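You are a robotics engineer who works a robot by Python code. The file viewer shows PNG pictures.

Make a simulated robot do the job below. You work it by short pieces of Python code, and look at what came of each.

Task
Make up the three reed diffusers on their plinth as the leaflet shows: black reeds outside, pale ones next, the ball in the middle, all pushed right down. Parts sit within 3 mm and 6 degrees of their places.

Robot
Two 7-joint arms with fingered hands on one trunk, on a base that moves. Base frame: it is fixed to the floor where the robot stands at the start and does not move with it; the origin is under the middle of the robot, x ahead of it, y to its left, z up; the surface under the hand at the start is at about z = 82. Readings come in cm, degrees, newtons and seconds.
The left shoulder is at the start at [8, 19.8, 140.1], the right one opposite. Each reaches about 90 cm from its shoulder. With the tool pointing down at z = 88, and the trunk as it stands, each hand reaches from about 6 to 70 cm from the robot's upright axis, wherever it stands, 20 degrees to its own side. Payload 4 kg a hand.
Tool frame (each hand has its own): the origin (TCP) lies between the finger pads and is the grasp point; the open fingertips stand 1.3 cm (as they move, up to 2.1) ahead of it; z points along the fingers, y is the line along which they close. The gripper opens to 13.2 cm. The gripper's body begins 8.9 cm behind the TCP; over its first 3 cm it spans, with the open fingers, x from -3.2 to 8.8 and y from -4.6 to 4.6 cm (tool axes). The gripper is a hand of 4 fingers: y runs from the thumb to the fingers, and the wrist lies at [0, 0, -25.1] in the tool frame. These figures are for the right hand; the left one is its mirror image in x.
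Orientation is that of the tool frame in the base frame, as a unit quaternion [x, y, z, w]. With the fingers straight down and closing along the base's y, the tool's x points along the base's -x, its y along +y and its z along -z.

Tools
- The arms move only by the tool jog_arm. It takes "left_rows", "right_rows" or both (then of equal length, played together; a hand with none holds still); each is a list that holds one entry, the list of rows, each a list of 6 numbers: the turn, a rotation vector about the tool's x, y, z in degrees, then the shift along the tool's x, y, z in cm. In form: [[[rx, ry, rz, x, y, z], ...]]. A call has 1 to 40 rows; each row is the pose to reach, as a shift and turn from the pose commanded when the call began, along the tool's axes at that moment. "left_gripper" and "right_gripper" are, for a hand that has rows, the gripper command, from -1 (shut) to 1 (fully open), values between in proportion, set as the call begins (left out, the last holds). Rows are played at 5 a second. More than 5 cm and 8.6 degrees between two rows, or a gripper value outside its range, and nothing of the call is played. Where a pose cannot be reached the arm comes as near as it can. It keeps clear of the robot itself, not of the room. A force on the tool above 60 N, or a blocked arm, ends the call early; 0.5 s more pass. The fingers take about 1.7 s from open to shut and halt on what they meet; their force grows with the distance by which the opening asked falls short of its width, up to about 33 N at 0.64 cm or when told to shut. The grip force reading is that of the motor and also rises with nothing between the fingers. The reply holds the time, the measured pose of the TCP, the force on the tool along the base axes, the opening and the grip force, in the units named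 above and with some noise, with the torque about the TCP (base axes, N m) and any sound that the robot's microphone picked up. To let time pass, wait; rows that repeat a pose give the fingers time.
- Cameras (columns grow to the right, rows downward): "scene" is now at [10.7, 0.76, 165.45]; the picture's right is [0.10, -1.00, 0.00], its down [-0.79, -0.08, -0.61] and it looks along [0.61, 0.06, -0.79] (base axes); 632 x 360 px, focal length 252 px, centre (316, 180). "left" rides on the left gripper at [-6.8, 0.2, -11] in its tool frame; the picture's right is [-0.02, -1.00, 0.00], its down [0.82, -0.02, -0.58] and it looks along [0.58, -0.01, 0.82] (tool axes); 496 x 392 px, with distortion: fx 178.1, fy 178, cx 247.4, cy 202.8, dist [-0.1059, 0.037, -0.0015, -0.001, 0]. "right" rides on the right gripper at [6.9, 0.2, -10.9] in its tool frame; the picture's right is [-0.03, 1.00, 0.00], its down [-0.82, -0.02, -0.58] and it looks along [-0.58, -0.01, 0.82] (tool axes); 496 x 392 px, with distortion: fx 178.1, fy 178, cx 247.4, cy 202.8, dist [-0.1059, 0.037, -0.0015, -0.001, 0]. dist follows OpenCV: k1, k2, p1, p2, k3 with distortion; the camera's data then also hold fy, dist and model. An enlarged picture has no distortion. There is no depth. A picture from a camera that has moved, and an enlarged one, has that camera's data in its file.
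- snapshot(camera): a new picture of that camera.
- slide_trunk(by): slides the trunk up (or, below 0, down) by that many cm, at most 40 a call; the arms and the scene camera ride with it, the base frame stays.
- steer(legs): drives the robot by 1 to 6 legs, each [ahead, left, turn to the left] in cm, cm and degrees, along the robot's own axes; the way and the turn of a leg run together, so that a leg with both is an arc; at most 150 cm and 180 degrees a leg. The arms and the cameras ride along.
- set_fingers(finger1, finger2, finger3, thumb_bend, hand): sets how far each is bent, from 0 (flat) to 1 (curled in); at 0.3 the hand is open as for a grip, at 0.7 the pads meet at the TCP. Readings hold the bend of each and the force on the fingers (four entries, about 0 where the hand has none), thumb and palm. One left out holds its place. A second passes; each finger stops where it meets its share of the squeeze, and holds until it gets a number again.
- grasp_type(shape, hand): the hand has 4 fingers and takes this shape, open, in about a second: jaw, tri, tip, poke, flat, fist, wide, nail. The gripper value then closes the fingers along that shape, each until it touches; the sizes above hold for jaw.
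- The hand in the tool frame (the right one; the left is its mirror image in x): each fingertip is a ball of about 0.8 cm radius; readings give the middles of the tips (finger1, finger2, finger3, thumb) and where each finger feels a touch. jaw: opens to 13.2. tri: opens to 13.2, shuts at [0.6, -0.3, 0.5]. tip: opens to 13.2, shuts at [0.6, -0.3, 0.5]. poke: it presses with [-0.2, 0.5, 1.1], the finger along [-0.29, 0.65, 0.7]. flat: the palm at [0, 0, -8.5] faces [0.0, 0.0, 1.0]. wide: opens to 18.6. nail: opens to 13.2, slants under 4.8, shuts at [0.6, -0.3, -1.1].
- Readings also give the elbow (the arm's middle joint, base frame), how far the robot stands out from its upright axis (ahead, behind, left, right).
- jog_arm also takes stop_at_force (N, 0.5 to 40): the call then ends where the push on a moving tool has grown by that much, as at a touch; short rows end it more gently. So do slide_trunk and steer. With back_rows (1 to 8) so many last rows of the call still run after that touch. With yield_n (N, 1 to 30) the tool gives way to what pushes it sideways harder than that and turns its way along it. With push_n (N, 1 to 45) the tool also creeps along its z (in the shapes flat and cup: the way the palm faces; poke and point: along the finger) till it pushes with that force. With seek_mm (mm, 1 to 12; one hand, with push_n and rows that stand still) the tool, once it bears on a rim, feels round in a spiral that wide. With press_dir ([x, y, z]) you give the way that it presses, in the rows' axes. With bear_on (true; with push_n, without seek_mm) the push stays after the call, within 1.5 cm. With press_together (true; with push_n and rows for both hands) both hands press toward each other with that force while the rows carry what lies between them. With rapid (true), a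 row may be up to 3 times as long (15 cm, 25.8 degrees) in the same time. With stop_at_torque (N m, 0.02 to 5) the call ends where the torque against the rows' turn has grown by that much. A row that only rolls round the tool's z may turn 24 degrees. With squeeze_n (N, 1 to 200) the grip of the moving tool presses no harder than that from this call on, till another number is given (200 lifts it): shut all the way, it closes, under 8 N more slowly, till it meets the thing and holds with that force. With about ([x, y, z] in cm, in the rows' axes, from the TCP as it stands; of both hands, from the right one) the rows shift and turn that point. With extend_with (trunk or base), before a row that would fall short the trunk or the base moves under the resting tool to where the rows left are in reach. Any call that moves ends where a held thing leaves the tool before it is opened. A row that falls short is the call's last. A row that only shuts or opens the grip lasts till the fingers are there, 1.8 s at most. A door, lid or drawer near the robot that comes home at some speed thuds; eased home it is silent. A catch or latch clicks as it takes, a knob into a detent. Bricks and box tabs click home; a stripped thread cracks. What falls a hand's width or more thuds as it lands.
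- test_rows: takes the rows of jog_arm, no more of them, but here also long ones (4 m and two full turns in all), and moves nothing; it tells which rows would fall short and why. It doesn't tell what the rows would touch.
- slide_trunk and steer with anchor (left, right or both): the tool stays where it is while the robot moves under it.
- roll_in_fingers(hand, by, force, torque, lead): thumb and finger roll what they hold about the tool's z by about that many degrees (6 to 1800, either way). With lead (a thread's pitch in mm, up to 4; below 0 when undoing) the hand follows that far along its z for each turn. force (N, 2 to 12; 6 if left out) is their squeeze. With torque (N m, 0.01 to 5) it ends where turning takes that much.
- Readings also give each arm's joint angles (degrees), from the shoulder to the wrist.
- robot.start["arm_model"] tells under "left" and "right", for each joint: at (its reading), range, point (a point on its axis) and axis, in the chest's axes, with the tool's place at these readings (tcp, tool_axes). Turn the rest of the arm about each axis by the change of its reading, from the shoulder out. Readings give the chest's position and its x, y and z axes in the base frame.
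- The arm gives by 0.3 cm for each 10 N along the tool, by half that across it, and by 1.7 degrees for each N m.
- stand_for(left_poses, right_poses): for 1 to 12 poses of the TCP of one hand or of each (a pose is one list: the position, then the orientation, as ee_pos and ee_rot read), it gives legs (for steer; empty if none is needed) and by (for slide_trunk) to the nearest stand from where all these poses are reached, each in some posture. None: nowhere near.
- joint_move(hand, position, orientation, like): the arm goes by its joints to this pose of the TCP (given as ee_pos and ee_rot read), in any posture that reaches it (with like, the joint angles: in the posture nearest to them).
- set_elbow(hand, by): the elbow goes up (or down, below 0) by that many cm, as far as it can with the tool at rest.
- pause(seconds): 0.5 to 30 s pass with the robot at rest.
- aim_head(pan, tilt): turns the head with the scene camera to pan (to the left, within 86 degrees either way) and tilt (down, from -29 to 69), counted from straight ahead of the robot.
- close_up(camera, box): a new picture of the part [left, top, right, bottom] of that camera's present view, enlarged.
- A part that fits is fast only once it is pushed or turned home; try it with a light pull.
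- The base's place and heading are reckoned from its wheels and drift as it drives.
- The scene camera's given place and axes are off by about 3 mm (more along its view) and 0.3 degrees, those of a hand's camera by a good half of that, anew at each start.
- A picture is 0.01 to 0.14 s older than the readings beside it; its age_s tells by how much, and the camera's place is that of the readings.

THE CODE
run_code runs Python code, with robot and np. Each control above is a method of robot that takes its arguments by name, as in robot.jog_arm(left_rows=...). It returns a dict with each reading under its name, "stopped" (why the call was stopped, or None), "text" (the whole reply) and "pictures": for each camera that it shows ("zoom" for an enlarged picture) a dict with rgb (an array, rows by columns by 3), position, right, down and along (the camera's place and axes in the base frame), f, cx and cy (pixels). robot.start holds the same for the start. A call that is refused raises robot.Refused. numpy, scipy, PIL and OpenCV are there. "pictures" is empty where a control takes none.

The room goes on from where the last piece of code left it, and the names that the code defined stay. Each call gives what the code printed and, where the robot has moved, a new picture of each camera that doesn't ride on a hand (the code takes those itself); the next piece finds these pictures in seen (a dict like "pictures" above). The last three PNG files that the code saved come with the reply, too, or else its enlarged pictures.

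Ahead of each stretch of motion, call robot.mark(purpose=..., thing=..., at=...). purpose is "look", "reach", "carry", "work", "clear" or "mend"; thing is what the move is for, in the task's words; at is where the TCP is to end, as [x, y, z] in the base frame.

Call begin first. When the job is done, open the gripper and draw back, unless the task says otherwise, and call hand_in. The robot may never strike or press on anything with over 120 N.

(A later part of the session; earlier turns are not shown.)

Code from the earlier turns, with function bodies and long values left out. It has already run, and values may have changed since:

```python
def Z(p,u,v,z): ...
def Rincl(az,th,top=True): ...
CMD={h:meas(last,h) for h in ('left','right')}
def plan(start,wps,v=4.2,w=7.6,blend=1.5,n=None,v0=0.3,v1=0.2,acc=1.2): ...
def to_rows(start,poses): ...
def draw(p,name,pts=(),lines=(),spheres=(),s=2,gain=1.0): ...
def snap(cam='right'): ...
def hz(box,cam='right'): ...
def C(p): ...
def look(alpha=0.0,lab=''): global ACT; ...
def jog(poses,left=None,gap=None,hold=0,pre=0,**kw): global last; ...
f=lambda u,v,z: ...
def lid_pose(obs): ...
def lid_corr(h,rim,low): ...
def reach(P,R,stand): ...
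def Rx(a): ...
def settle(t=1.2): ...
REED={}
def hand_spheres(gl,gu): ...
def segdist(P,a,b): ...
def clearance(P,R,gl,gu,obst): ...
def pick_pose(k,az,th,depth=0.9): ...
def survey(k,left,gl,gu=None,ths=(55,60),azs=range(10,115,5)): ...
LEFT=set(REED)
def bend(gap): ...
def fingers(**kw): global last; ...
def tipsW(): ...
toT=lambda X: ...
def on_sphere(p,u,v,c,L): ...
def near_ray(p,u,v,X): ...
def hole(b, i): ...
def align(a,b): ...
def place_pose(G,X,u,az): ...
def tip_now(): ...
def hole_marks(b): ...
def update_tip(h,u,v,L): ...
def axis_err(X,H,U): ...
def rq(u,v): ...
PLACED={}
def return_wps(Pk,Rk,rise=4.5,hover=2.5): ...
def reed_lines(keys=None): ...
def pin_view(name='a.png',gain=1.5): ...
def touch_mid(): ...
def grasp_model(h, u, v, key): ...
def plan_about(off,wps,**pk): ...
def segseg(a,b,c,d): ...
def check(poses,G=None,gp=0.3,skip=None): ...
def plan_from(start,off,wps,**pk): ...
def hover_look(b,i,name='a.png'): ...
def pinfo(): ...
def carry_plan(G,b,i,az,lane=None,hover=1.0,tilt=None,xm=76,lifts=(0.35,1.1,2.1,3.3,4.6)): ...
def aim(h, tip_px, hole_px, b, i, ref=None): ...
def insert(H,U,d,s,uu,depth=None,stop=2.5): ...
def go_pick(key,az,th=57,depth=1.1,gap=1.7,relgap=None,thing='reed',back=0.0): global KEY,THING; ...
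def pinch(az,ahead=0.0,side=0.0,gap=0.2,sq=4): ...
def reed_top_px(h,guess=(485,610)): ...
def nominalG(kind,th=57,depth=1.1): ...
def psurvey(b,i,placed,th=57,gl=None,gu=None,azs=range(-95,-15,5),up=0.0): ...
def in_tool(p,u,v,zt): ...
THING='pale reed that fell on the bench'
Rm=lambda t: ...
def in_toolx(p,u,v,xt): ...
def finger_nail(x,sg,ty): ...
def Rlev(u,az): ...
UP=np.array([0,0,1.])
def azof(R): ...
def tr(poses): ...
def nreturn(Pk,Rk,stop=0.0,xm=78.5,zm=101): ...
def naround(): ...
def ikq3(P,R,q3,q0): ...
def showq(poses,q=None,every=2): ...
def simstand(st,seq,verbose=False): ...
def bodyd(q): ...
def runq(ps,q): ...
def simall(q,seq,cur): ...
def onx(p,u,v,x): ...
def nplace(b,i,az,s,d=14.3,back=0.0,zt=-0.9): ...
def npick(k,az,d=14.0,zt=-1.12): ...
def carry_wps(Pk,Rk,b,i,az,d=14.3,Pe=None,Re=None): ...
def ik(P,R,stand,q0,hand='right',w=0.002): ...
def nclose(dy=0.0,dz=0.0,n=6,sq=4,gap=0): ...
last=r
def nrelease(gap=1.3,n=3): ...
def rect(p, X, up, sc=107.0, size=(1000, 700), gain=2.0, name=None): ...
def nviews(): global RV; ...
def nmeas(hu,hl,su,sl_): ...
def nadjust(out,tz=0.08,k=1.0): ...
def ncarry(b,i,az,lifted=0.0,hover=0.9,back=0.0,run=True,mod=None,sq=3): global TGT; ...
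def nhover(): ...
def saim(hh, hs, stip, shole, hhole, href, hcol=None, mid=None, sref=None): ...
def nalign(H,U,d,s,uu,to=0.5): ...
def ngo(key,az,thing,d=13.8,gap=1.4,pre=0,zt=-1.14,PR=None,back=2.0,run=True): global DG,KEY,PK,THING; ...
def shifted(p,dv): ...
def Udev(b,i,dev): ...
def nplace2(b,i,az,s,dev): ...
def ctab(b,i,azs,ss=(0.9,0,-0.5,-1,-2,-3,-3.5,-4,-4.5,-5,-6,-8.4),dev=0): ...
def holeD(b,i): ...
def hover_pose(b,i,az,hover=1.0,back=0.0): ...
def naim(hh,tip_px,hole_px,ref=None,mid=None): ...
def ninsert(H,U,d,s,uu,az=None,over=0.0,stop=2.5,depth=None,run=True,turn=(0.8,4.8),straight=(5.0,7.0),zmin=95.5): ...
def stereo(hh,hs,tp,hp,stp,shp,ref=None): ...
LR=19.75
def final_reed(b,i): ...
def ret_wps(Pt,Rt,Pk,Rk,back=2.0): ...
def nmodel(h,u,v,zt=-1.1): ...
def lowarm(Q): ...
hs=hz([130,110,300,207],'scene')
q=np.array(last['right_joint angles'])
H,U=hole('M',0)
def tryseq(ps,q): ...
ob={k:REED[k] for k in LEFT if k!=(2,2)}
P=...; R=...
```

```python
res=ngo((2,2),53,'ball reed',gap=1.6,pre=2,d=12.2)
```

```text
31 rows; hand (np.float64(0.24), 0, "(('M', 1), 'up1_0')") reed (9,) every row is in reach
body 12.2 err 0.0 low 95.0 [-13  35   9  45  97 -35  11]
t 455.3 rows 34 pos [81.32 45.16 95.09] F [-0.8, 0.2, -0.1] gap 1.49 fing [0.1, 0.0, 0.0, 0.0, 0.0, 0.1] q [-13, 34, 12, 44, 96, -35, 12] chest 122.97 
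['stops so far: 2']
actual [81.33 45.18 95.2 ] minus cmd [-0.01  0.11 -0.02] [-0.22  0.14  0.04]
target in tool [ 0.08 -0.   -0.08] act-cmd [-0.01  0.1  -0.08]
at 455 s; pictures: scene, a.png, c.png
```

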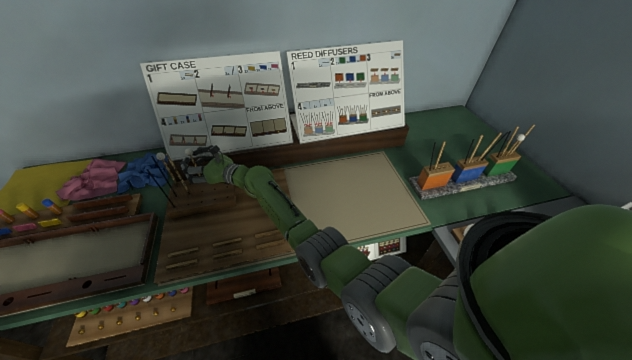

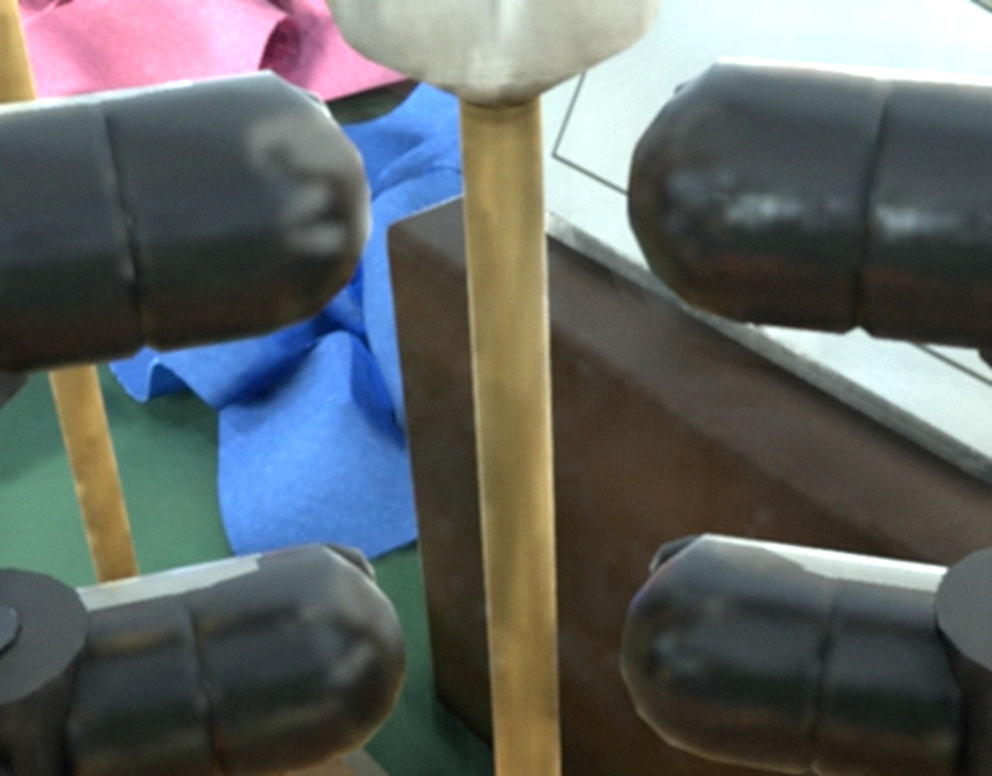

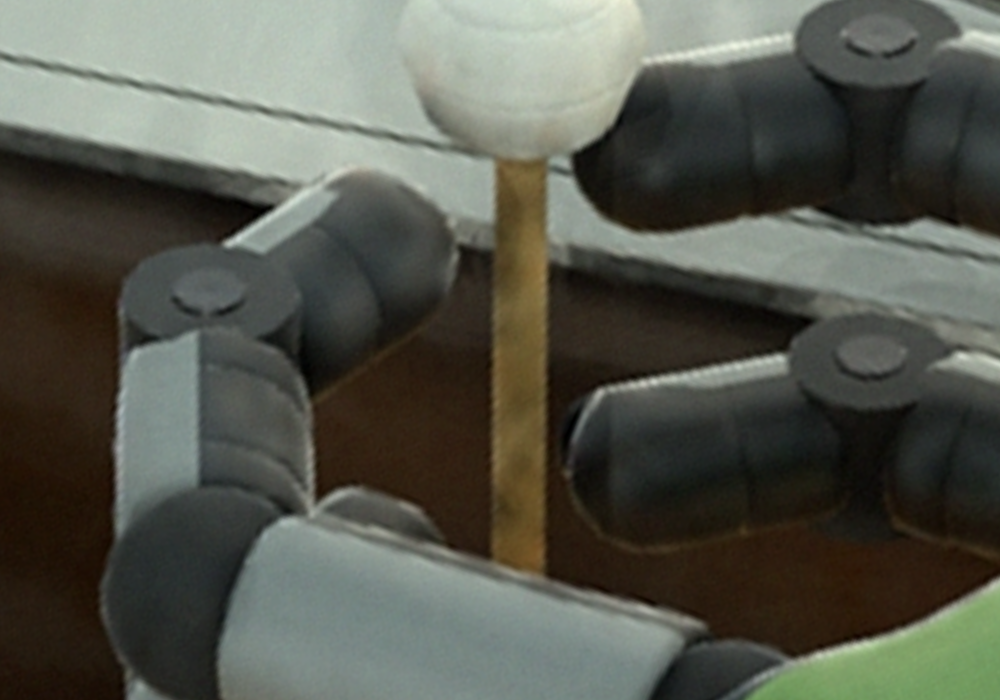

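```python
out=nmeas((370,629,505),(405,622,524),(458,572,521),(452,566,519)); m=out.mean(0)
robot.mark(purpose='reach',thing=THING,at=CMD['right'][0].tolist())
ht=nclose(m[0],m[1]-0.05)
```

```text
dy,dz upper/lower [[0.03, -0.05], [0.08, -0.05]] cy,cz 0.83 -0.55
t 456.7 rows 6 pos [81.37 45.07 95.06] F [0.6, 0.3, -0.9] gap 0.26 fing [2.4, 3.0, 3.2, 0.0, 2.2, 0.0] q [-13, 33, 12, 45, 96, -35, 12] chest 122.97 
['stops so far: 2']
tips [1.78, 0.82, -1.1] [1.86, -0.93, -1.07] ff [2.4, 3.0, 3.2, 0.0, 2.2, 0.0] grip 4.1 gap 0.26 ['right_touch: [[1.79, 0.09, -1.03], [-1.82, 0.27, -0.97], [-1.78, -0.32, -0.98], [1.83, -0.35, -0.97]]']
actual [81.38 44.99 95.1 ] minus cmd [ 0.06  0.03 -0.13] [-0.24  0.14  0.14]
at 457 s; pictures: scene, a.png, c.png, b.png
```

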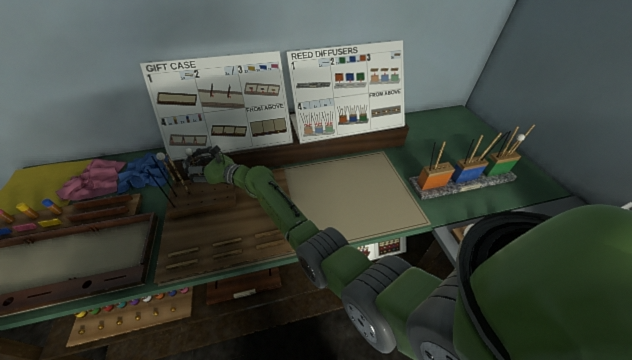

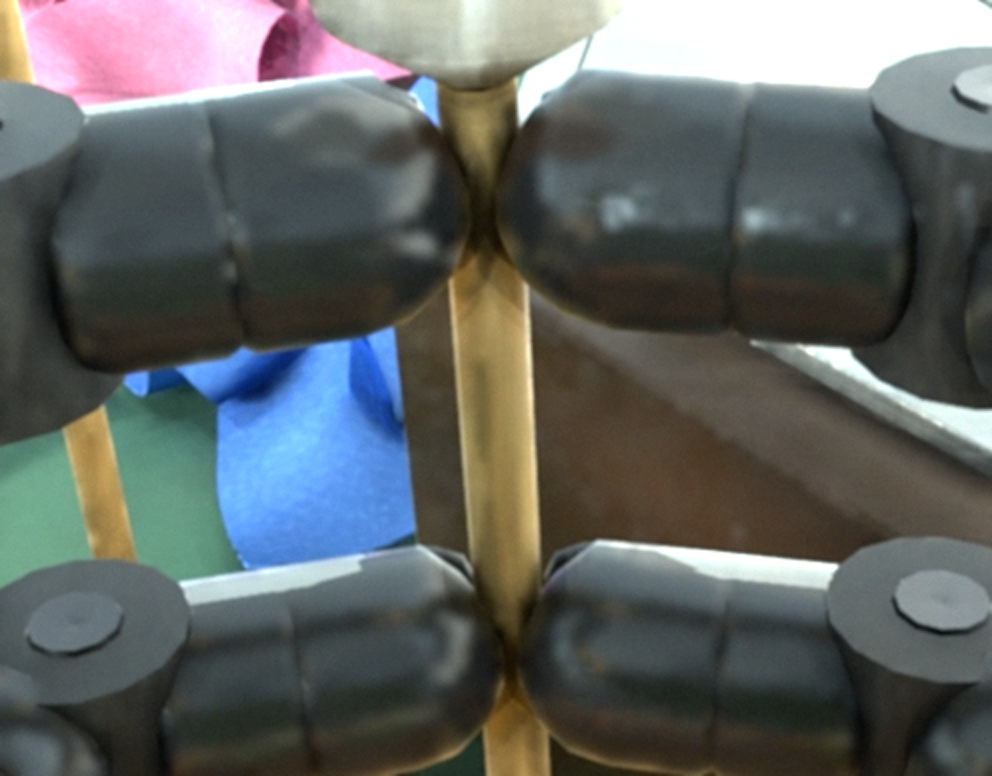

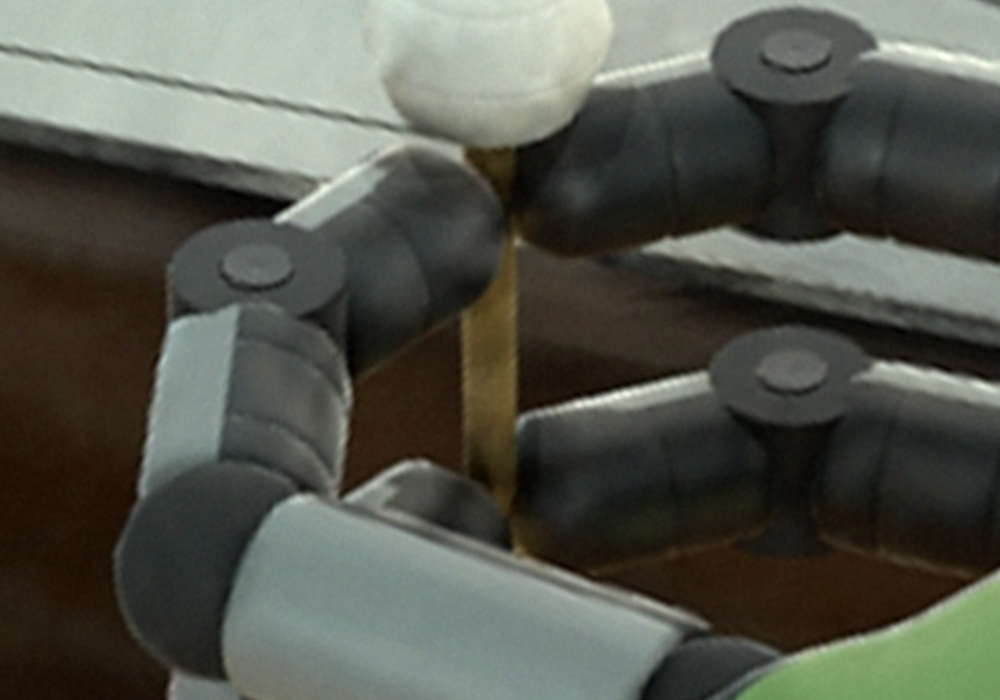

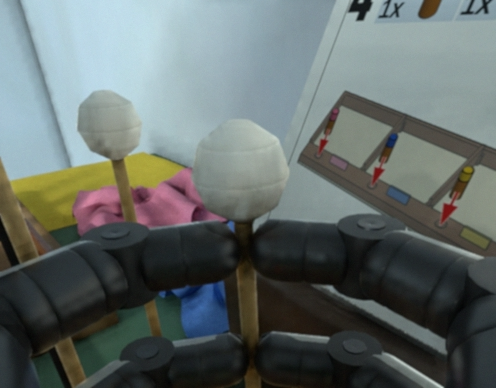

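```python
G=nmodel(ht,2*241.5,2*170,-0.97); DEV=0
def modB(w):
    Pt,Rt=CMD['right']; Pe,Re=w[-1]; zc=109.6
    w=list(w); w[2]=(np.r_[78.5,31,zc-3.5],Rlev(UP,azof(Rt)-5)); w[3]=(np.array([78,6,zc]),Rlev(UP,22)); w[4]=(np.array([76,-17,zc]),Rlev(UP,-10))
    w[5]=(np.r_[70.5,Pe[1]+3,zc],Rlev(UP,0.8*azof(Re))); w[6]=(np.r_[Pe[0]+0.6,Pe[1]+0.1,zc-0.8],Re)
    return w
ps=ncarry('M',0,-69,hover=0.8,run=False,mod=modB)
Q,e,bd=runq(ps,np.array(last['right_joint angles'])); print(np.round(Q[::2]).astype(int)); print(np.round(np.abs(np.diff(Q,axis=0)).max(0)))
def hand_body(P,R):
    return [(P+R[:,2]*z,r) for z,r in ((-14,4.4),(-15,4.2),(-16,3.9),(-18,3.8),(-20,3.8),(-22,3.8),(-25,4.2))]
def bodyclear(P,R,ob):
    best=(9,)
    for X,r in hand_body(P,R):
        for k,o in ob.items():
            best=min(best,(round(float(segdist(X[None],o['base'],o['top'])[0]-r-0.25),2),str(k)))
    return best
print(min(bodyclear(P,R,PLACED) for P,R in ps))
for az in (-72,-69,-66):
    print(az,[(float(clearance(*nplace2('M',0,az,s,0),0.25,0.25,PLACED)[0]),bodyclear(*nplace2('M',0,az,s,0),PLACED)[0]) for s in (0.8,0,-2,-3,-4,-6,-8.1)])
```

```text
top [ 3.81 -0.17 -0.97] tip [-12.14   0.19  -0.97]
34 rows; hand (np.float64(0.78), 33, "(('M', 2), 'up-1_2')") reed (np.float64(1.15), 33, "('M', -1)") every row is in reach
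body 13.6 err 0.0 [ 45   9  35  67 -49 -46 158]
NOT RUN
[[-13  34  12  44  96 -35  13]
 [-13  32  16  45  91 -35  19]
 [-12  30  20  45  86 -36  25]
 [-10  20  30  52  79 -40  36]
 [ -4  10  38  60  76 -46  44]
 [  3   2  45  68  74 -50  51]
 [ 10  -5  49  74  69 -50  56]
 [ 18  -9  52  77  66 -51  61]
 [ 24 -12  54  79  60 -49  65]
 [ 30 -14  56  79  50 -45  69]
 [ 35 -13  57  77  39 -40  76]
 [ 38 -11  57  73  20 -35  89]
 [ 41  -5  54  70  -2 -34 108]
 [ 43   6  46  65 -24 -37 128]
 [ 44  11  40  65 -38 -43 145]
 [ 45  10  38  67 -45 -49 153]
 [ 45   9  36  67 -49 -46 157]]
[ 4.  6.  5.  4. 11.  4. 10.]
(1.32, "('L', 1)")
-72 [(0.93, 0.71), (1.02, 0.55), (1.06, 0.41), (0.94, 0.34), (0.92, 0.28), (0.67, 0.17), (0.42, 0.06)]
-69 [(0.69, 1.4), (0.8, 1.26), (0.84, 1.12), (0.7, 1.06), (0.86, 1.01), (0.83, 0.87), (0.62, 0.72)]
-66 [(0.48, 2.1), (0.57, 1.97), (0.64, 1.82), (0.49, 1.74), (0.62, 1.67), (0.76, 1.53), (0.56, 1.39)]
at 457 s; pictures: scene
```

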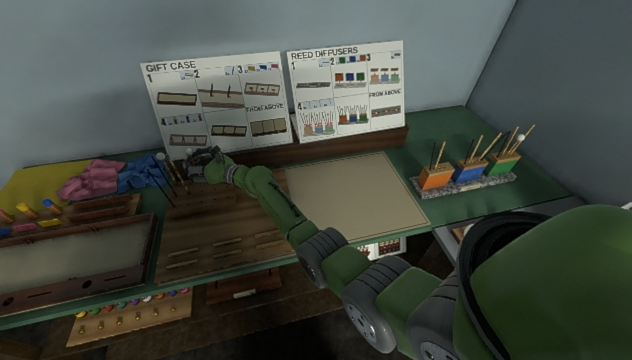

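```python
for az in (-69,-66):
    ps=ncarry('M',0,az,hover=0.8,run=False,mod=modB)
    Q,e,bd=runq(ps,np.array(last['right_joint angles']))
    pp=[nplace2('M',0,az,s,0) for s in np.arange(0.8,-8.2,-0.5)]
    Q2,e2,bd2=runq(pp,Q[-1]); print(az,np.round(Q2[::3]).astype(int).tolist(),np.round(lowarm(Q2)[::3],1),e2,bd2)
    print(robot.test_rows(right_rows=[to_rows(CMD['right'],ps+pp[3::3])])['text'][:600])
```

```text
34 rows; hand (np.float64(0.78), 33, "(('M', 2), 'up-1_2')") reed (np.float64(1.15), 33, "('M', -1)") every row is in reach
body 13.6 err 0.0 [ 45   9  35  67 -49 -46 158]
NOT RUN
-69 [[45, 8, 36, 68, -49, -46, 156], [45, 9, 34, 67, -52, -45, 159], [45, 9, 32, 67, -54, -44, 162], [45, 9, 30, 66, -57, -43, 165], [45, 10, 28, 66, -60, -42, 168], [45, 12, 21, 69, -62, -41, 170]] [104.2 103.2 101.8 100.3  98.8  97.3] 0.0025279871756948903 19.878559633013694
every row is in reach
right fingertips at the last pose, as now bent (base frame): [[61.7, -45.6, 99.0], [61.7, -45.6, 95.4], [63.3, -45.0, 95.4], [63.4, -44.9, 99.1]]
33 rows; hand (np.float64(0.54), 32, "(('M', 2), 'up-1_2')") reed (np.float64(1.15), 32, "('M', -1)") every row is in reach
body 13.5 err 0.0 [ 47   7  36  68 -46 -42 153]
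NOT RUN
-66 [[47, 7, 37, 69, -46, -42, 151], [47, 7, 35, 68, -48, -41, 154], [47, 7, 33, 68, -51, -40, 157], [47, 8, 31, 68, -54, -38, 160], [47, 8, 28, 67, -58, -37, 163], [47, 9, 26, 67, -61, -37, 167]] [104.  103.1 101.8 100.3  98.8  97.3] 0.00010742568841527677 19.34963468455699
every row is in reach
right fingertips at the last pose, as now bent (base frame): [[61.7, -45.6, 99.0], [61.7, -45.6, 95.4], [63.3, -44.9, 95.4], [63.4, -44.9, 99.1]]
at 457 s; pictures: scene
```

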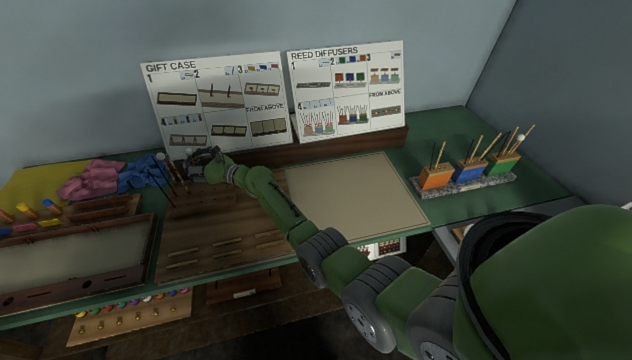

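```python
res=ncarry('M',0,-68,hover=0.8,mod=modB,sq=4)
```

```text
34 rows; hand (np.float64(0.7), 33, "(('M', 2), 'up-1_2')") reed (np.float64(1.15), 33, "('M', -1)") every row is in reach
body 13.6 err 0.0 [ 46   8  36  68 -48 -45 156]
t 464.7 rows 35 pos [ 62.99 -46.33 104.6 ] F [0.0, -0.1, -0.1] gap 0.22 fing [1.7, 2.4, 3.2, 0.1, 1.1, 0.0] q [46, 6, 39, 66, -49, -44, 157] chest 123.05 
['stops so far: 2']
tips [1.8, 0.67, -1.3] [1.91, -0.91, -1.22] ff [1.7, 2.4, 3.2, 0.1, 1.1, 0.0] grip 4.1 gap 0.22 ['right_touch: [[1.6, 0.1, -0.6], [-2.17, 0.23, -0.49], [-1.64, -0.24, -0.57], [1.99, -0.23, -0.6]]']
actual [ 62.98 -46.34 104.83] minus cmd [-0.26  0.19  0.09] [-0.18 -0.06  0.09]
at 465 s; pictures: scene, a.png, b.png, c.png
```

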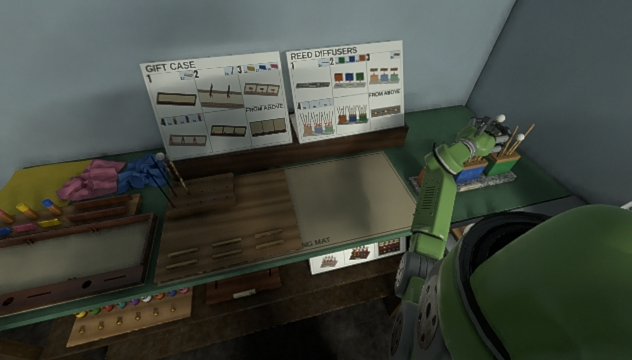

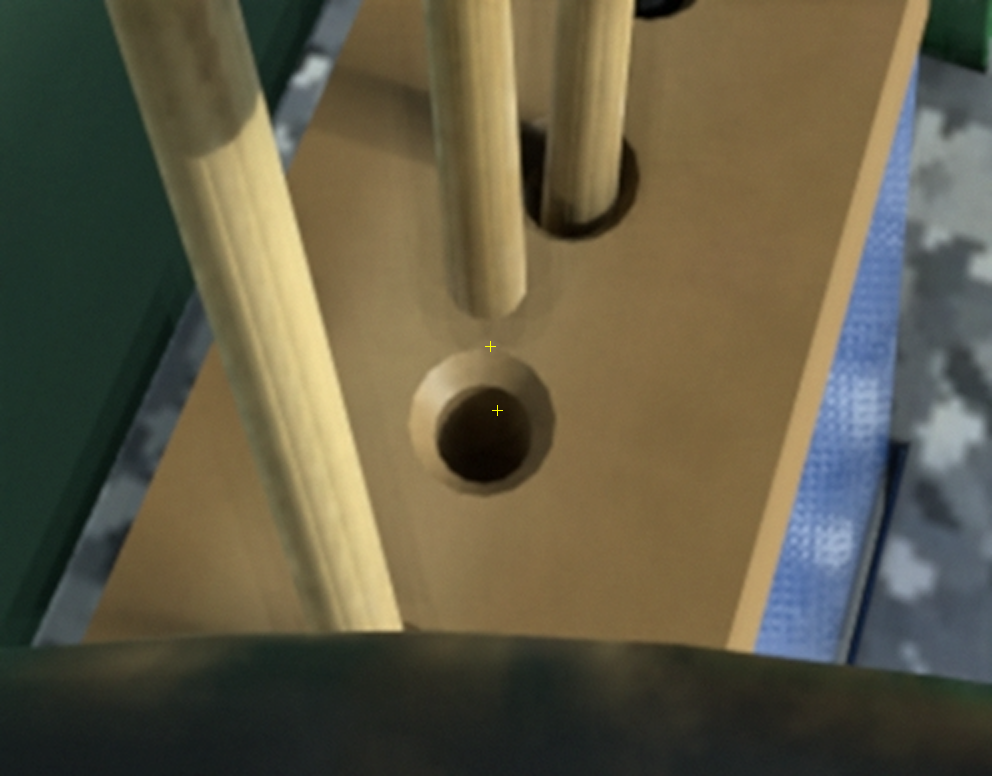

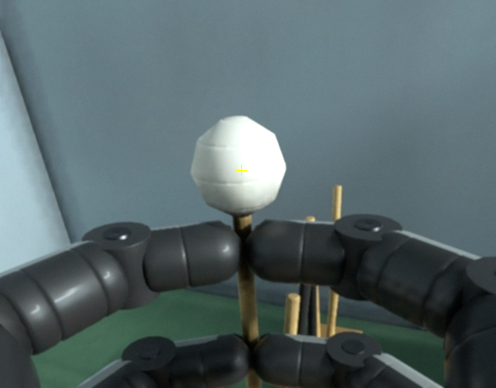

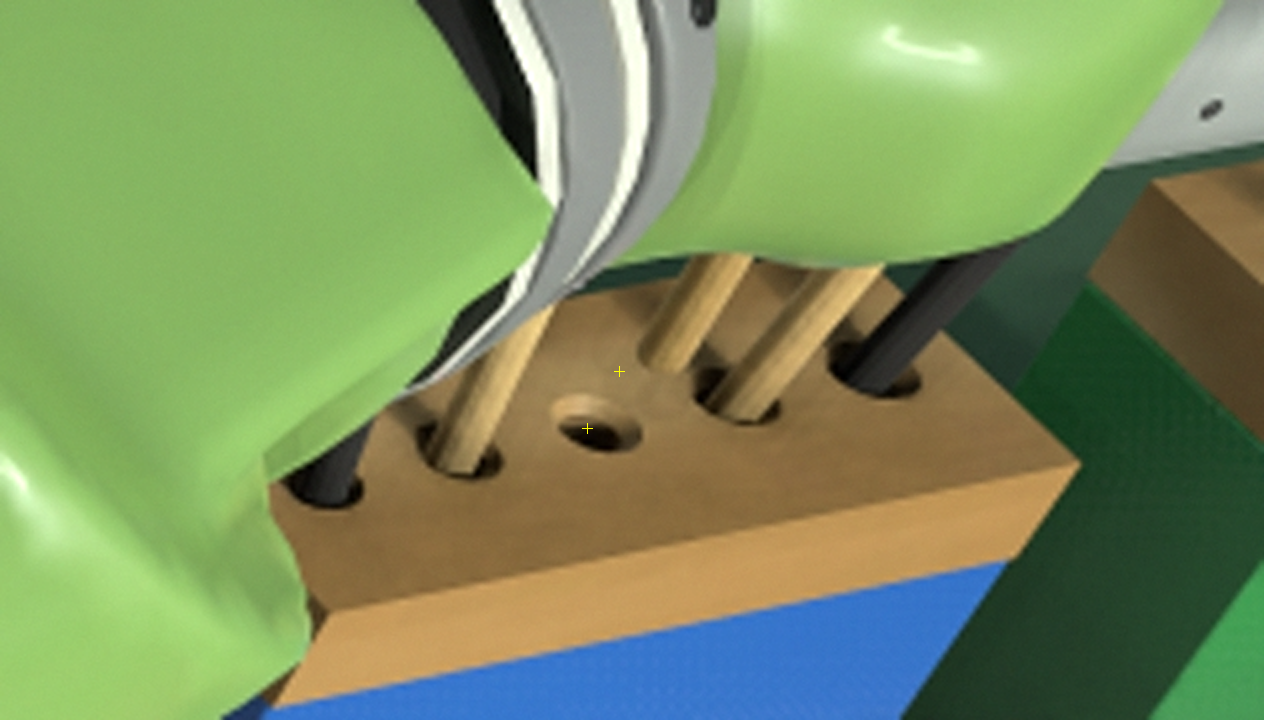

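```python
hh,ht,hs=res
d2,s2=stereo(hh,hs,(485,294),(482,421),(663,360),(596,423))
H,U,d,s,uu=naim(hh,(485,294),(482,421),mid=-0.62)
print(in_toolx(ht,2*238.5,2*166,G['top'][0]),G['top'])
```

```text
stereo corr [-0.07  0.4   0.  ] height 0.77 [0.04 0.04]
lid [ 62.77 -45.4   91.85] tip in tool [-12.14   0.16  -0.64] corr [-0.08  0.34  0.  ] tool [-0.   -0.06 -0.35] height 0.83 angle off [ 0.07  0.05 -0.  ]
[ 3.8  -0.25 -0.59] [ 3.8  -0.18 -0.61]
at 465 s; pictures: none, as the robot has not moved
```

```python
ht=ninsert(H,U,(d+d2)/2,(s+s2)/2,uu,az=-68,over=0,zmin=94.5)
```

```text
23 rows; hand (np.float64(0.5), 22, "(('M', 1), 'up-1_0')") reed (9,) every row is in reach
body 19.3 err 0.0 low 95.9
t 469.9 rows 23 pos [ 62.89 -46.17  95.72] F [-0.4, 1.0, -0.4] gap 0.22 fing [1.9, 2.5, 3.4, 0.1, 1.2, 0.1] q [46, 13, 18, 70, -65, -39, 174] chest 123.05 
['stops so far: 2']
actual [ 62.95 -46.14  95.9 ] minus cmd [-0.23  0.03  0.06] [-0.29 -0.25  0.03]
tip now [ 62.85 -45.55  83.75] top [ 62.79 -45.52  99.7 ]
tips [1.82, 0.72, -1.19] [1.91, -0.91, -1.22] ff [1.9, 2.5, 3.4, 0.1, 1.2, 0.1] grip 3.9 gap 0.22 ['right_touch: [[1.5, 0.11, -0.55], [-2.21, 0.23, -0.44], [-1.6, -0.23, -0.55], [2.19, -0.41, -0.63]]']
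at 470 s; pictures: scene, b.png, a.png
```

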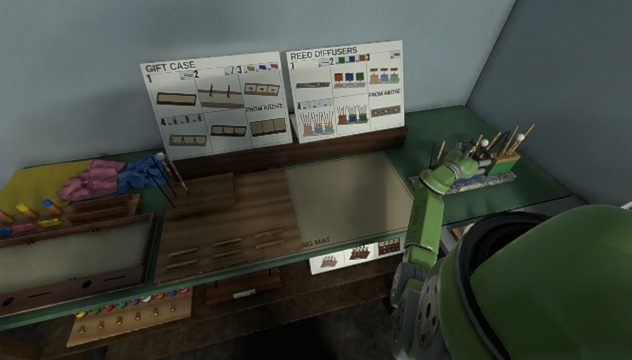

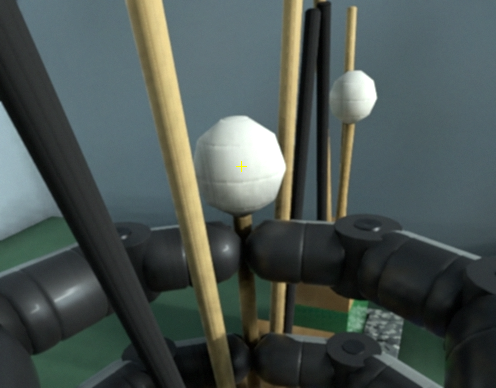

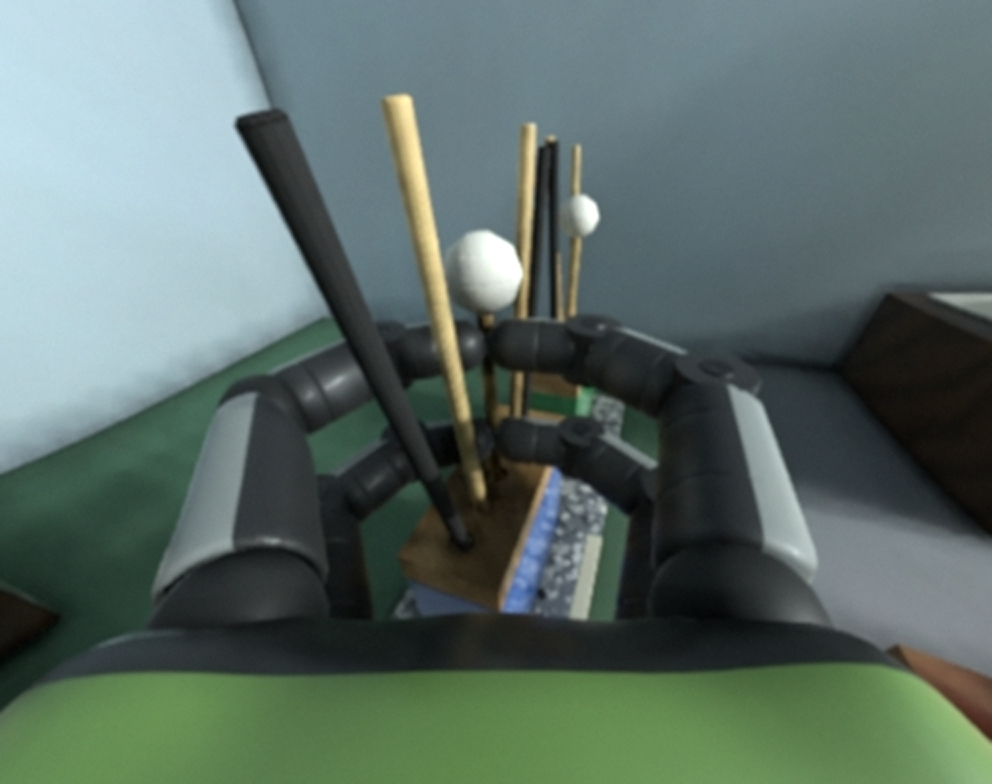

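```python
PLACED[('M',0)]=final_reed('M',0)
print(PLACED[('M',0)])
P,R=ACT
for gp in (3.0,3.4,3.8,4.2):
    for back in (0,-0.3):
        print(gp,back,[(float(c[0]),c[1][1]) for c in [clearance(P+UP*z-R[:,2]*back,R,gp,gp,PLACED) for z in (0,1,2,3,4,5,6,7,8,9,10,11)]])
print([bodyclear(P+UP*z,R,PLACED) for z in (0,3,6,9,11)])
```

```text
{'kind': 'O', 'base': array([ 62.7 , -45.5 ,  91.85]), 'top': array([ 62.7, -45.5,  99.7])}
3.0 0 [(0.65, 1), (0.52, 0), (0.33, 0), (0.56, 0), (0.88, 0), (0.45, 0), (0.38, 0), (0.72, 0), (1.22, 2), (1.12, 2), (1.37, 2), (1.91, 2)]
3.0 -0.3 [(0.81, 1), (0.49, 0), (0.3, 0), (0.53, 0), (0.85, 0), (0.42, 0), (0.35, 0), (0.69, 0), (1.08, 2), (0.99, 2), (1.25, 2), (1.81, 2)]
3.4 0 [(0.65, 1), (0.7, 0), (0.53, 0), (0.74, 0), (1.04, 0), (0.64, 0), (0.57, 0), (0.89, 0), (1.27, 2), (1.17, 2), (1.42, 2), (1.95, 2)]
3.4 -0.3 [(0.81, 1), (0.67, 0), (0.5, 0), (0.71, 0), (1.01, 0), (0.61, 0), (0.54, 0), (0.86, 0), (1.13, 2), (1.04, 2), (1.29, 2), (1.85, 2)]
3.8 0 [(0.65, 1), (0.75, 1), (0.73, 0), (0.93, 0), (1.05, 1), (0.83, 0), (0.77, 0), (1.06, 0), (1.32, 2), (1.22, 2), (1.46, 2), (1.97, 1)]
3.8 -0.3 [(0.81, 1), (0.86, 0), (0.7, 0), (0.9, 0), (1.18, 2), (0.8, 0), (0.74, 0), (1.03, 0), (1.18, 2), (1.09, 2), (1.34, 2), (1.89, 2)]
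4.2 0 [(0.65, 1), (0.75, 1), (0.85, 1), (0.95, 1), (1.05, 1), (1.02, 0), (0.97, 0), (1.24, 0), (1.37, 2), (1.27, 2), (1.51, 2), (1.97, 1)]
4.2 -0.3 [(0.81, 1), (0.92, 1), (0.9, 0), (1.09, 0), (1.23, 2), (1.0, 0), (0.94, 0), (1.21, 0), (1.23, 2), (1.14, 2), (1.39, 2), (1.92, 2)]
[(0.91, "('L', 1)"), (1.11, "('L', 1)"), (1.31, "('L', 1)"), (1.62, "('L', 1)"), (2.37, "('L', 1)")]
at 470 s; pictures: none, as the robot has not moved
```

```python
Pt,Rt=CMD['right']
Pu=Pt+UP*11.3+Rt[:,2]*0.1
ps=plan(CMD['right'],[(Pt+UP*1.0+Rt[:,2]*0.1,Rt),(Pu,Rt)],v=2.2,v0=0.2,v1=0.5,acc=0.7,blend=0.3)
c=check(ps,None,3.8)
robot.mark(purpose='clear',thing='ball reed',at=Pu.tolist())
r=jog(ps,gap=3.8,pre=3); settle(); look(0,'up')
h=snap(); draw(C(h),'a.png',gain=1.3,pts=[PLACED[k]['top'] for k in PLACED])
hs=hz([410,115,550,194],'scene'); draw(C(hs),'c.png',gain=1.4,pts=[PLACED[k]['top'] for k in PLACED])
```

```text
8 rows; hand (np.float64(0.53), 3, "(('M', 0), 'up1_0')") reed (9,) every row is in reach
t 473.7 rows 11 pos [ 63.06 -46.2  107.07] F [-0.7, 0.3, 0.4] gap 3.78 fing [0.0, 0.0, 0.0, 0.0, 0.0, 0.0] q [46, 11, 31, 75, -43, -48, 151] chest 123.05 
['stops so far: 2']
actual [ 63.02 -46.15 106.91] minus cmd [-0.2   0.11 -0.23] [-0.3  -0.06 -0.05]
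at 474 s; pictures: scene, a.png, c.png
```

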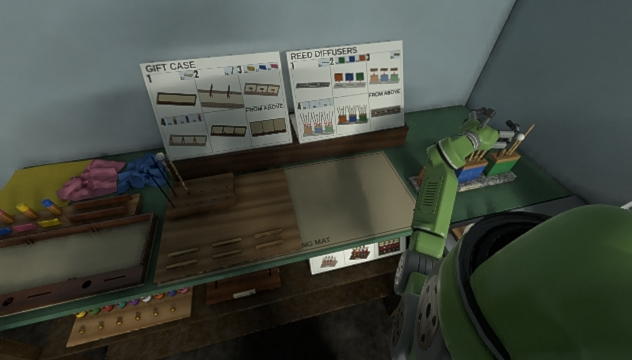

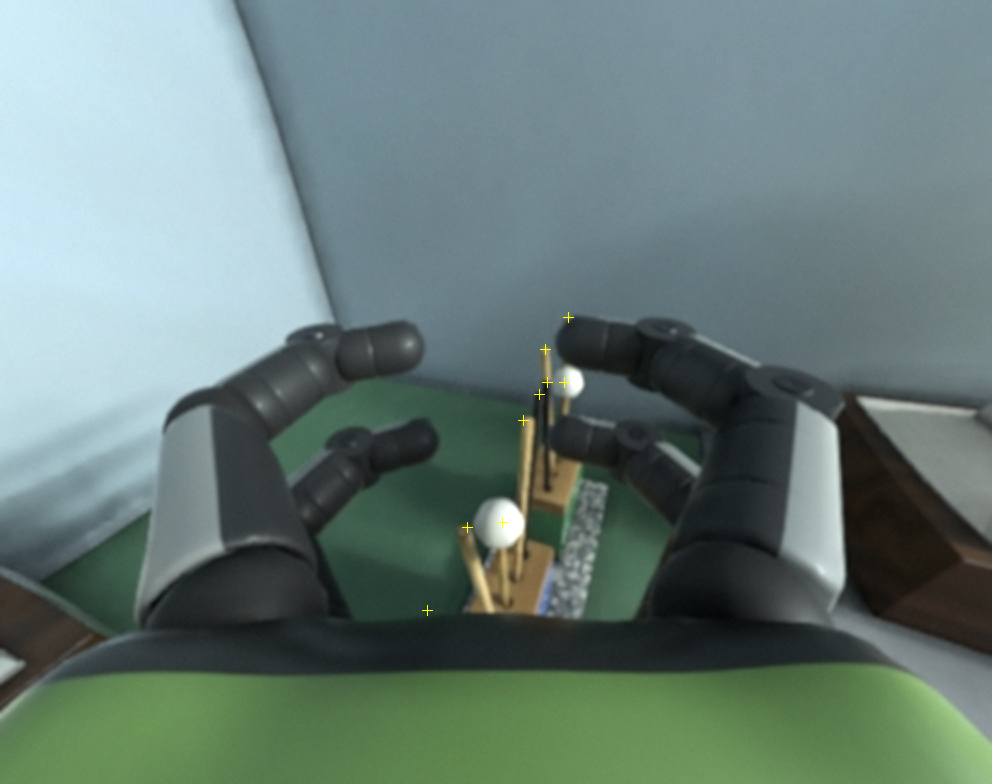

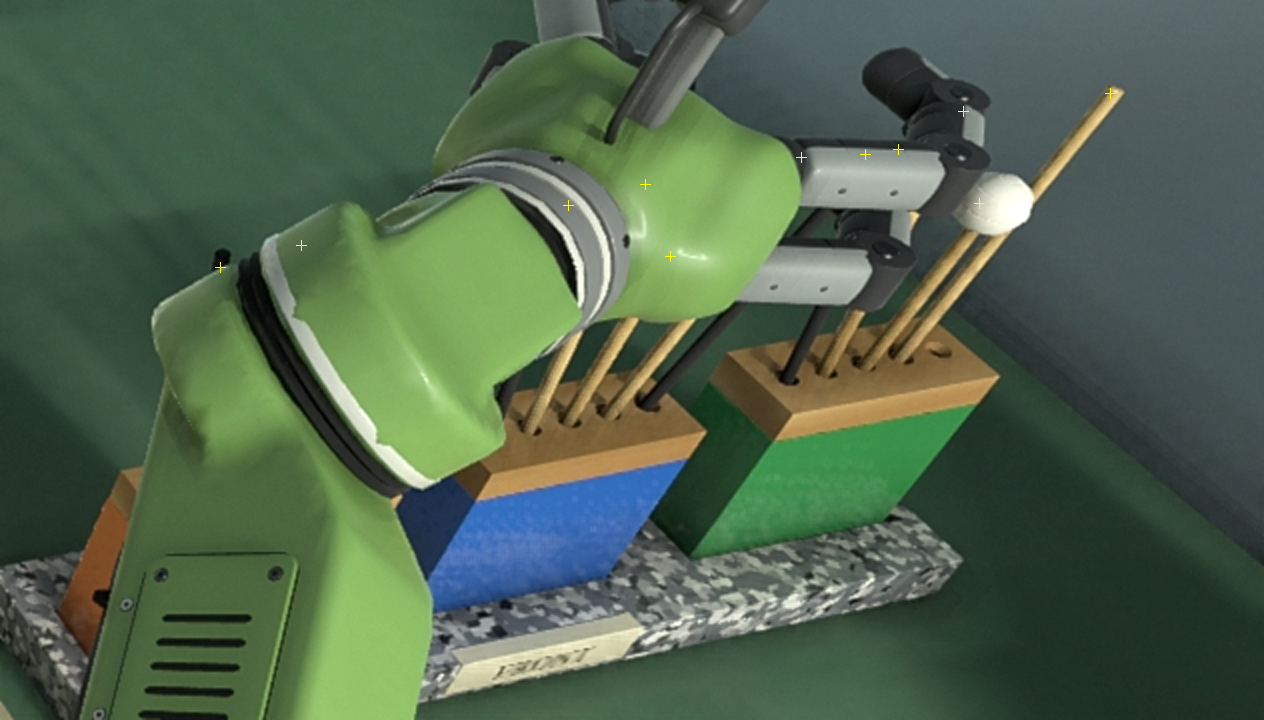

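```python
Gk=dict(G); G=dict(top=np.array([5.8,-0.1,-1.1]),tip=np.array([-13.95,-0.1,-1.1]),L=LR,mid=-1.1)
for dv in (0,2.5):
    ctab('L',-2,[-40,-35,-30,-25,-20,-15,-10,0,10,20,30,40],dev=dv)
ob={k:REED[k] for k in LEFT if k!=(0,0)}
for az in (35,45,50,57,62,70):
    P,R=npick((0,0),az,d=13.8); print(az,np.round(P,1),clearance(P,R,1.6,1.6,ob),clearance(P-R[:,2]*2.5,R,1.6,1.6,ob))
ret0=ret_wps
def ret_high(Pt,Rt,Pk,Rk,back=0):
    a0=azof(Rt); a1=azof(Rk)
    return [(Pt+np.array([1.5,3,1.3]),Rlev(UP,a0+6)),(np.array([72,-24,108.5]),Rlev(UP,-22)),(np.array([76,-8,107.]),Rlev(UP,5)),(np.array([76.5,10,102.]),Rlev(UP,0.6*a1)),(Pk-Rk[:,2]*8,Rk),(Pk-Rk[:,2]*2.5,Rk),(Pk,Rk)]
ret_wps=ret_high
res=ngo((0,0),57,'black reed',gap=1.6,pre=0,d=13.8,run=False)
```

```text
-40 0 [0.63, 0.04, -0.05, 0.07, 0.43, 0.4, 0.09, -0.05, 0.02, -0.12, -0.39, -1.1]
   -35 0 [0.58, -0.03, -0.13, -0.0, 0.33, 0.34, 0.02, -0.13, -0.04, 0.14, -0.16, -0.78]
   -30 0 [0.54, -0.1, -0.21, -0.08, 0.22, 0.29, -0.05, -0.21, -0.11, 0.03, 0.03, -0.69]
   -25 0 [0.49, -0.18, -0.3, -0.19, 0.09, 0.23, -0.12, -0.3, -0.21, -0.07, 0.21, -0.28]
   -20 0 [0.44, -0.27, -0.41, -0.29, -0.03, 0.17, -0.21, -0.41, -0.32, -0.19, 0.06, 0.21]
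   -15 0 [0.39, -0.36, -0.52, -0.41, -0.19, 0.02, -0.29, -0.52, -0.42, -0.32, -0.1, 0.42]
   -10 0 [0.36, -0.43, -0.62, -0.54, -0.35, -0.17, -0.36, -0.62, -0.56, -0.45, -0.28, 0.16]
   0 0 [0.2, -0.56, -0.85, -0.8, -0.71, -0.6, -0.55, -0.83, -0.82, -0.77, -0.65, -0.37]
   10 0 [-0.23, -0.61, -0.99, -0.95, -1.07, -0.98, -1.0, -1.03, -0.94, -1.03, -1.01, -0.75]
   20 0 [-0.65, -0.81, -0.75, -0.72, -0.71, -0.84, -0.81, -0.82, -0.97, -0.94, -0.94, -0.97]
   30 0 [-0.67, -0.9, -1.05, -1.13, -1.16, -1.02, -1.0, -1.02, -1.13, -1.07, -1.17, -1.14]
   40 0 [-0.15, -0.3, -0.35, -0.43, -0.62, -0.66, -0.71, -0.83, -0.98, -1.12, -1.15, -1.07]
   -40 2.5 [0.97, 0.47, 0.38, 0.46, 0.28, 0.03, -0.1, -0.22, -0.33, -0.43, -0.69, -1.35]
   -35 2.5 [0.89, 0.37, 0.27, 0.36, 0.57, 0.29, 0.16, 0.03, -0.1, -0.23, -0.47, -1.04]
   -30 2.5 [0.81, 0.27, 0.16, 0.24, 0.52, 0.52, 0.31, 0.17, 0.1, -0.04, -0.31, -0.87]
   -25 2.5 [0.73, 0.14, 0.03, 0.11, 0.36, 0.5, 0.19, 0.03, 0.09, 0.22, 0.01, -0.39]
   -20 2.5 [0.65, 0.03, -0.11, -0.03, 0.2, 0.41, 0.08, -0.1, -0.04, 0.06, 0.28, 0.07]
   -15 2.5 [0.57, -0.1, -0.25, -0.18, 0.01, 0.21, -0.05, -0.25, -0.2, -0.1, 0.09, 0.52]
   -10 2.5 [0.49, -0.23, -0.42, -0.34, -0.18, -0.02, -0.17, -0.41, -0.36, -0.28, -0.12, 0.29]
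   0 2.5 [0.39, -0.45, -0.73, -0.7, -0.61, -0.5, -0.47, -0.71, -0.71, -0.65, -0.56, -0.19]
   10 2.5 [0.2, -0.54, -0.94, -1.05, -0.96, -1.02, -0.96, -0.89, -1.09, -1.0, -1.05, -0.6]
   20 2.5 [-0.32, -0.52, -0.7, -0.71, -0.67, -0.75, -0.91, -0.99, -0.99, -1.05, -0.79, -1.05]
   30 2.5 [-0.62, -1.07, -1.12, -1.17, -0.97, -0.93, -1.09, -1.1, -1.17, -1.1, -0.98, -1.06]
   40 2.5 [-0.26, -0.49, -0.52, -0.6, -0.69, -0.83, -0.96, -1.07, -1.16, -1.17, -0.98, -1.17]
35 [71.9 52.8 96.9] (np.float64(2.25), (1, 1), 'up1_0') (np.float64(4.32), (1, 1), 'up1_0')
45 [71.8 52.9 96.9] (np.float64(1.8), (1, 1), 'up1_1') (np.float64(3.49), (1, 1), 'up1_0')
50 [71.7 53.  96.8] (np.float64(1.55), (1, 1), 'up1_1') (np.float64(3.08), (1, 1), 'up1_0')
57 [71.6 53.1 96.8] (np.float64(1.12), (1, 1), 'up1_1') (np.float64(2.5), (1, 1), 'up1_0')
62 [71.5 53.1 96.8] (np.float64(0.77), (1, 1), 'up1_1') (np.float64(2.09), (1, 1), 'up1_0')
70 [71.4 53.2 96.8] (np.float64(0.14), (1, 1), 'up1_1') (np.float64(1.44), (1, 1), 'up1_1')
32 rows; hand (np.float64(1.05), 31, "((1, 1), 'up1_1')") reed (9,) every row is in reach
body 14.8 err 0.0 low 105.5 [-24  24  13  61  79 -28  26]
NOT RUN [20.5, 19.8, 18.8, 17.5, 16.4, 15.6, 15.1, 15.0, 14.8, 14.8, 15.0, 15.4, 15.6, 15.9, 16.3, 16.9, 17.0, 16.7, 16.5, 16.5, 16.7, 16.9, 17.3, 17.7, 18.2, 18.9, 19.6, 20.1, 20.5, 20.8, 21.0, 21.1]
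at 474 s; pictures: scene
```

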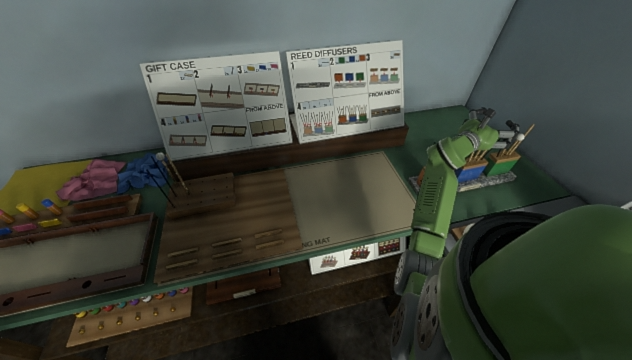

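```python
res=ngo((0,0),56,'black reed',gap=1.6,pre=0,d=13.8)
ret_wps=ret0
```

```text
32 rows; hand (np.float64(1.11), 31, "((1, 1), 'up1_1')") reed (9,) every row is in reach
body 14.8 err 0.0 low 105.5 [-24  24  13  61  77 -27  27]
t 481.0 rows 33 pos [71.79 53.13 96.91] F [0.1, 0.0, 0.0] gap 1.57 fing [0.0, 0.0, 0.1, 0.1, 0.0, 0.0] q [-24, 22, 17, 59, 77, -27, 27] chest 122.69 
['stops so far: 2']
actual [71.69 53.07 96.71] minus cmd [ 0.02  0.03 -0.14] [-0.18  0.12  0.03]
target in tool [ 0.04 -0.09 -0.09] act-cmd [ 0.06  0.06 -0.04]
at 481 s; pictures: scene, a.png, c.png
```

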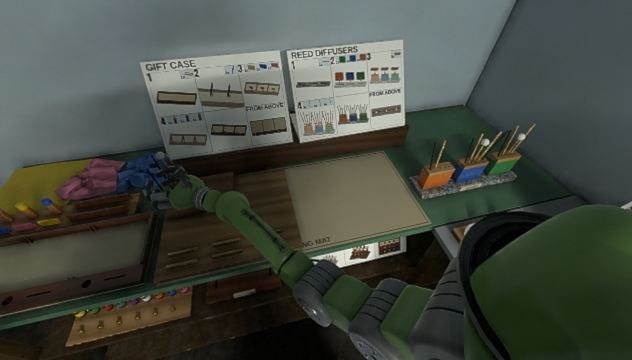

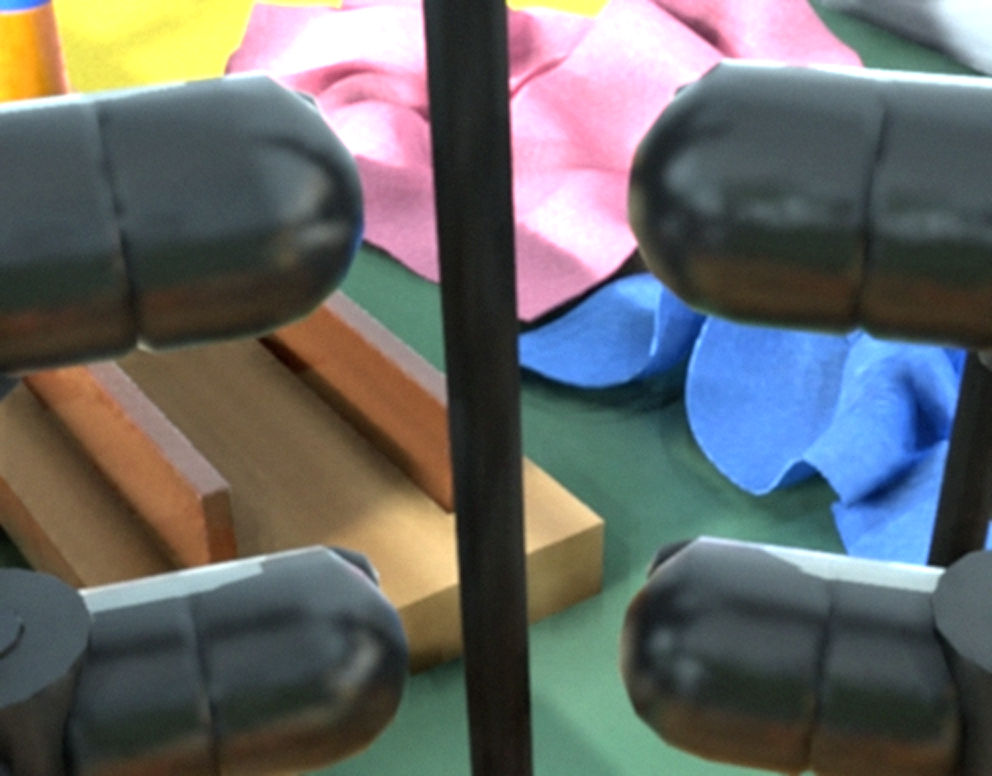

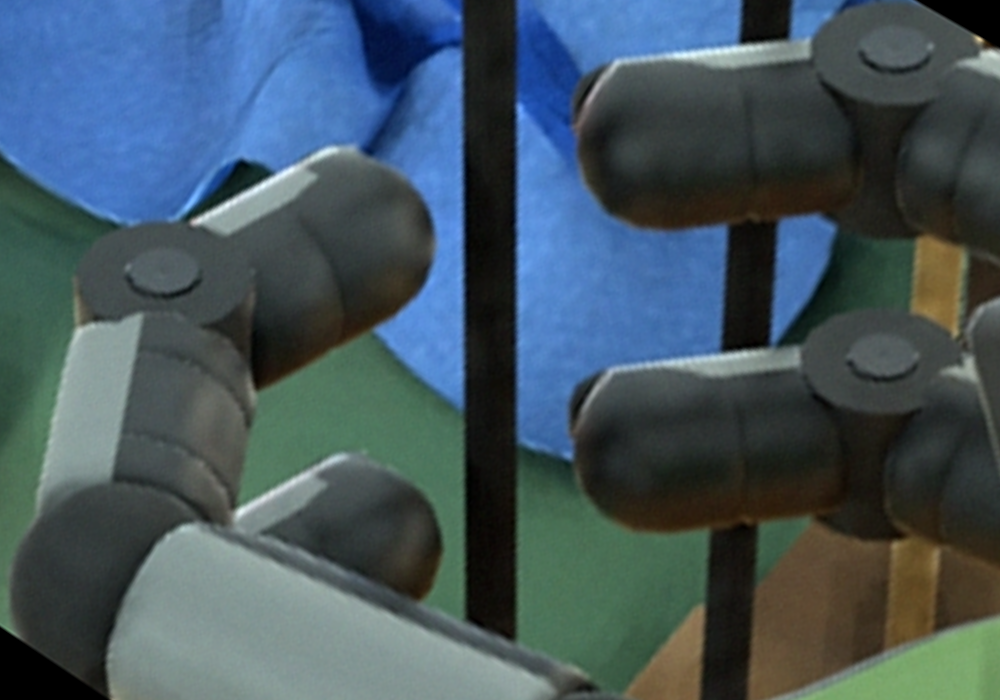

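```python
out=nmeas((363,630,474),(409,621,497),(435,577,490),(442,574,491)); m=out.mean(0); print(m)
```

```text
dy,dz upper/lower [[-0.14, 0.05], [-0.14, 0.08]] cy,cz 0.9 -0.44
[-0.14  0.07]
at 481 s; pictures: none, as the robot has not moved
```

```python
Pt,Rt=CMD['right']; Pn=Pt+Rt[:,1]*(-0.14)+Rt[:,2]*0.04
robot.mark(purpose='reach',thing=THING,at=Pn.tolist())
r=jog(plan(CMD['right'],[(Pn,Rt)],n=2)); settle(); look(0,'adj'); h,hs=nviews()
```

```text
t 481.9 rows 2 pos [71.61 53.08 96.83] F [-0.2, 0.1, 0.0] gap 1.57 fing [0.0, 0.0, 0.0, 0.0, 0.1, 0.0] q [-24, 21, 18, 59, 76, -27, 27] chest 122.69 
['stops so far: 2']
actual [71.6  53.26 96.84] minus cmd [ 0.01  0.11 -0.01] [-0.2   0.02  0.03]
at 482 s; pictures: scene, a.png, c.png
```

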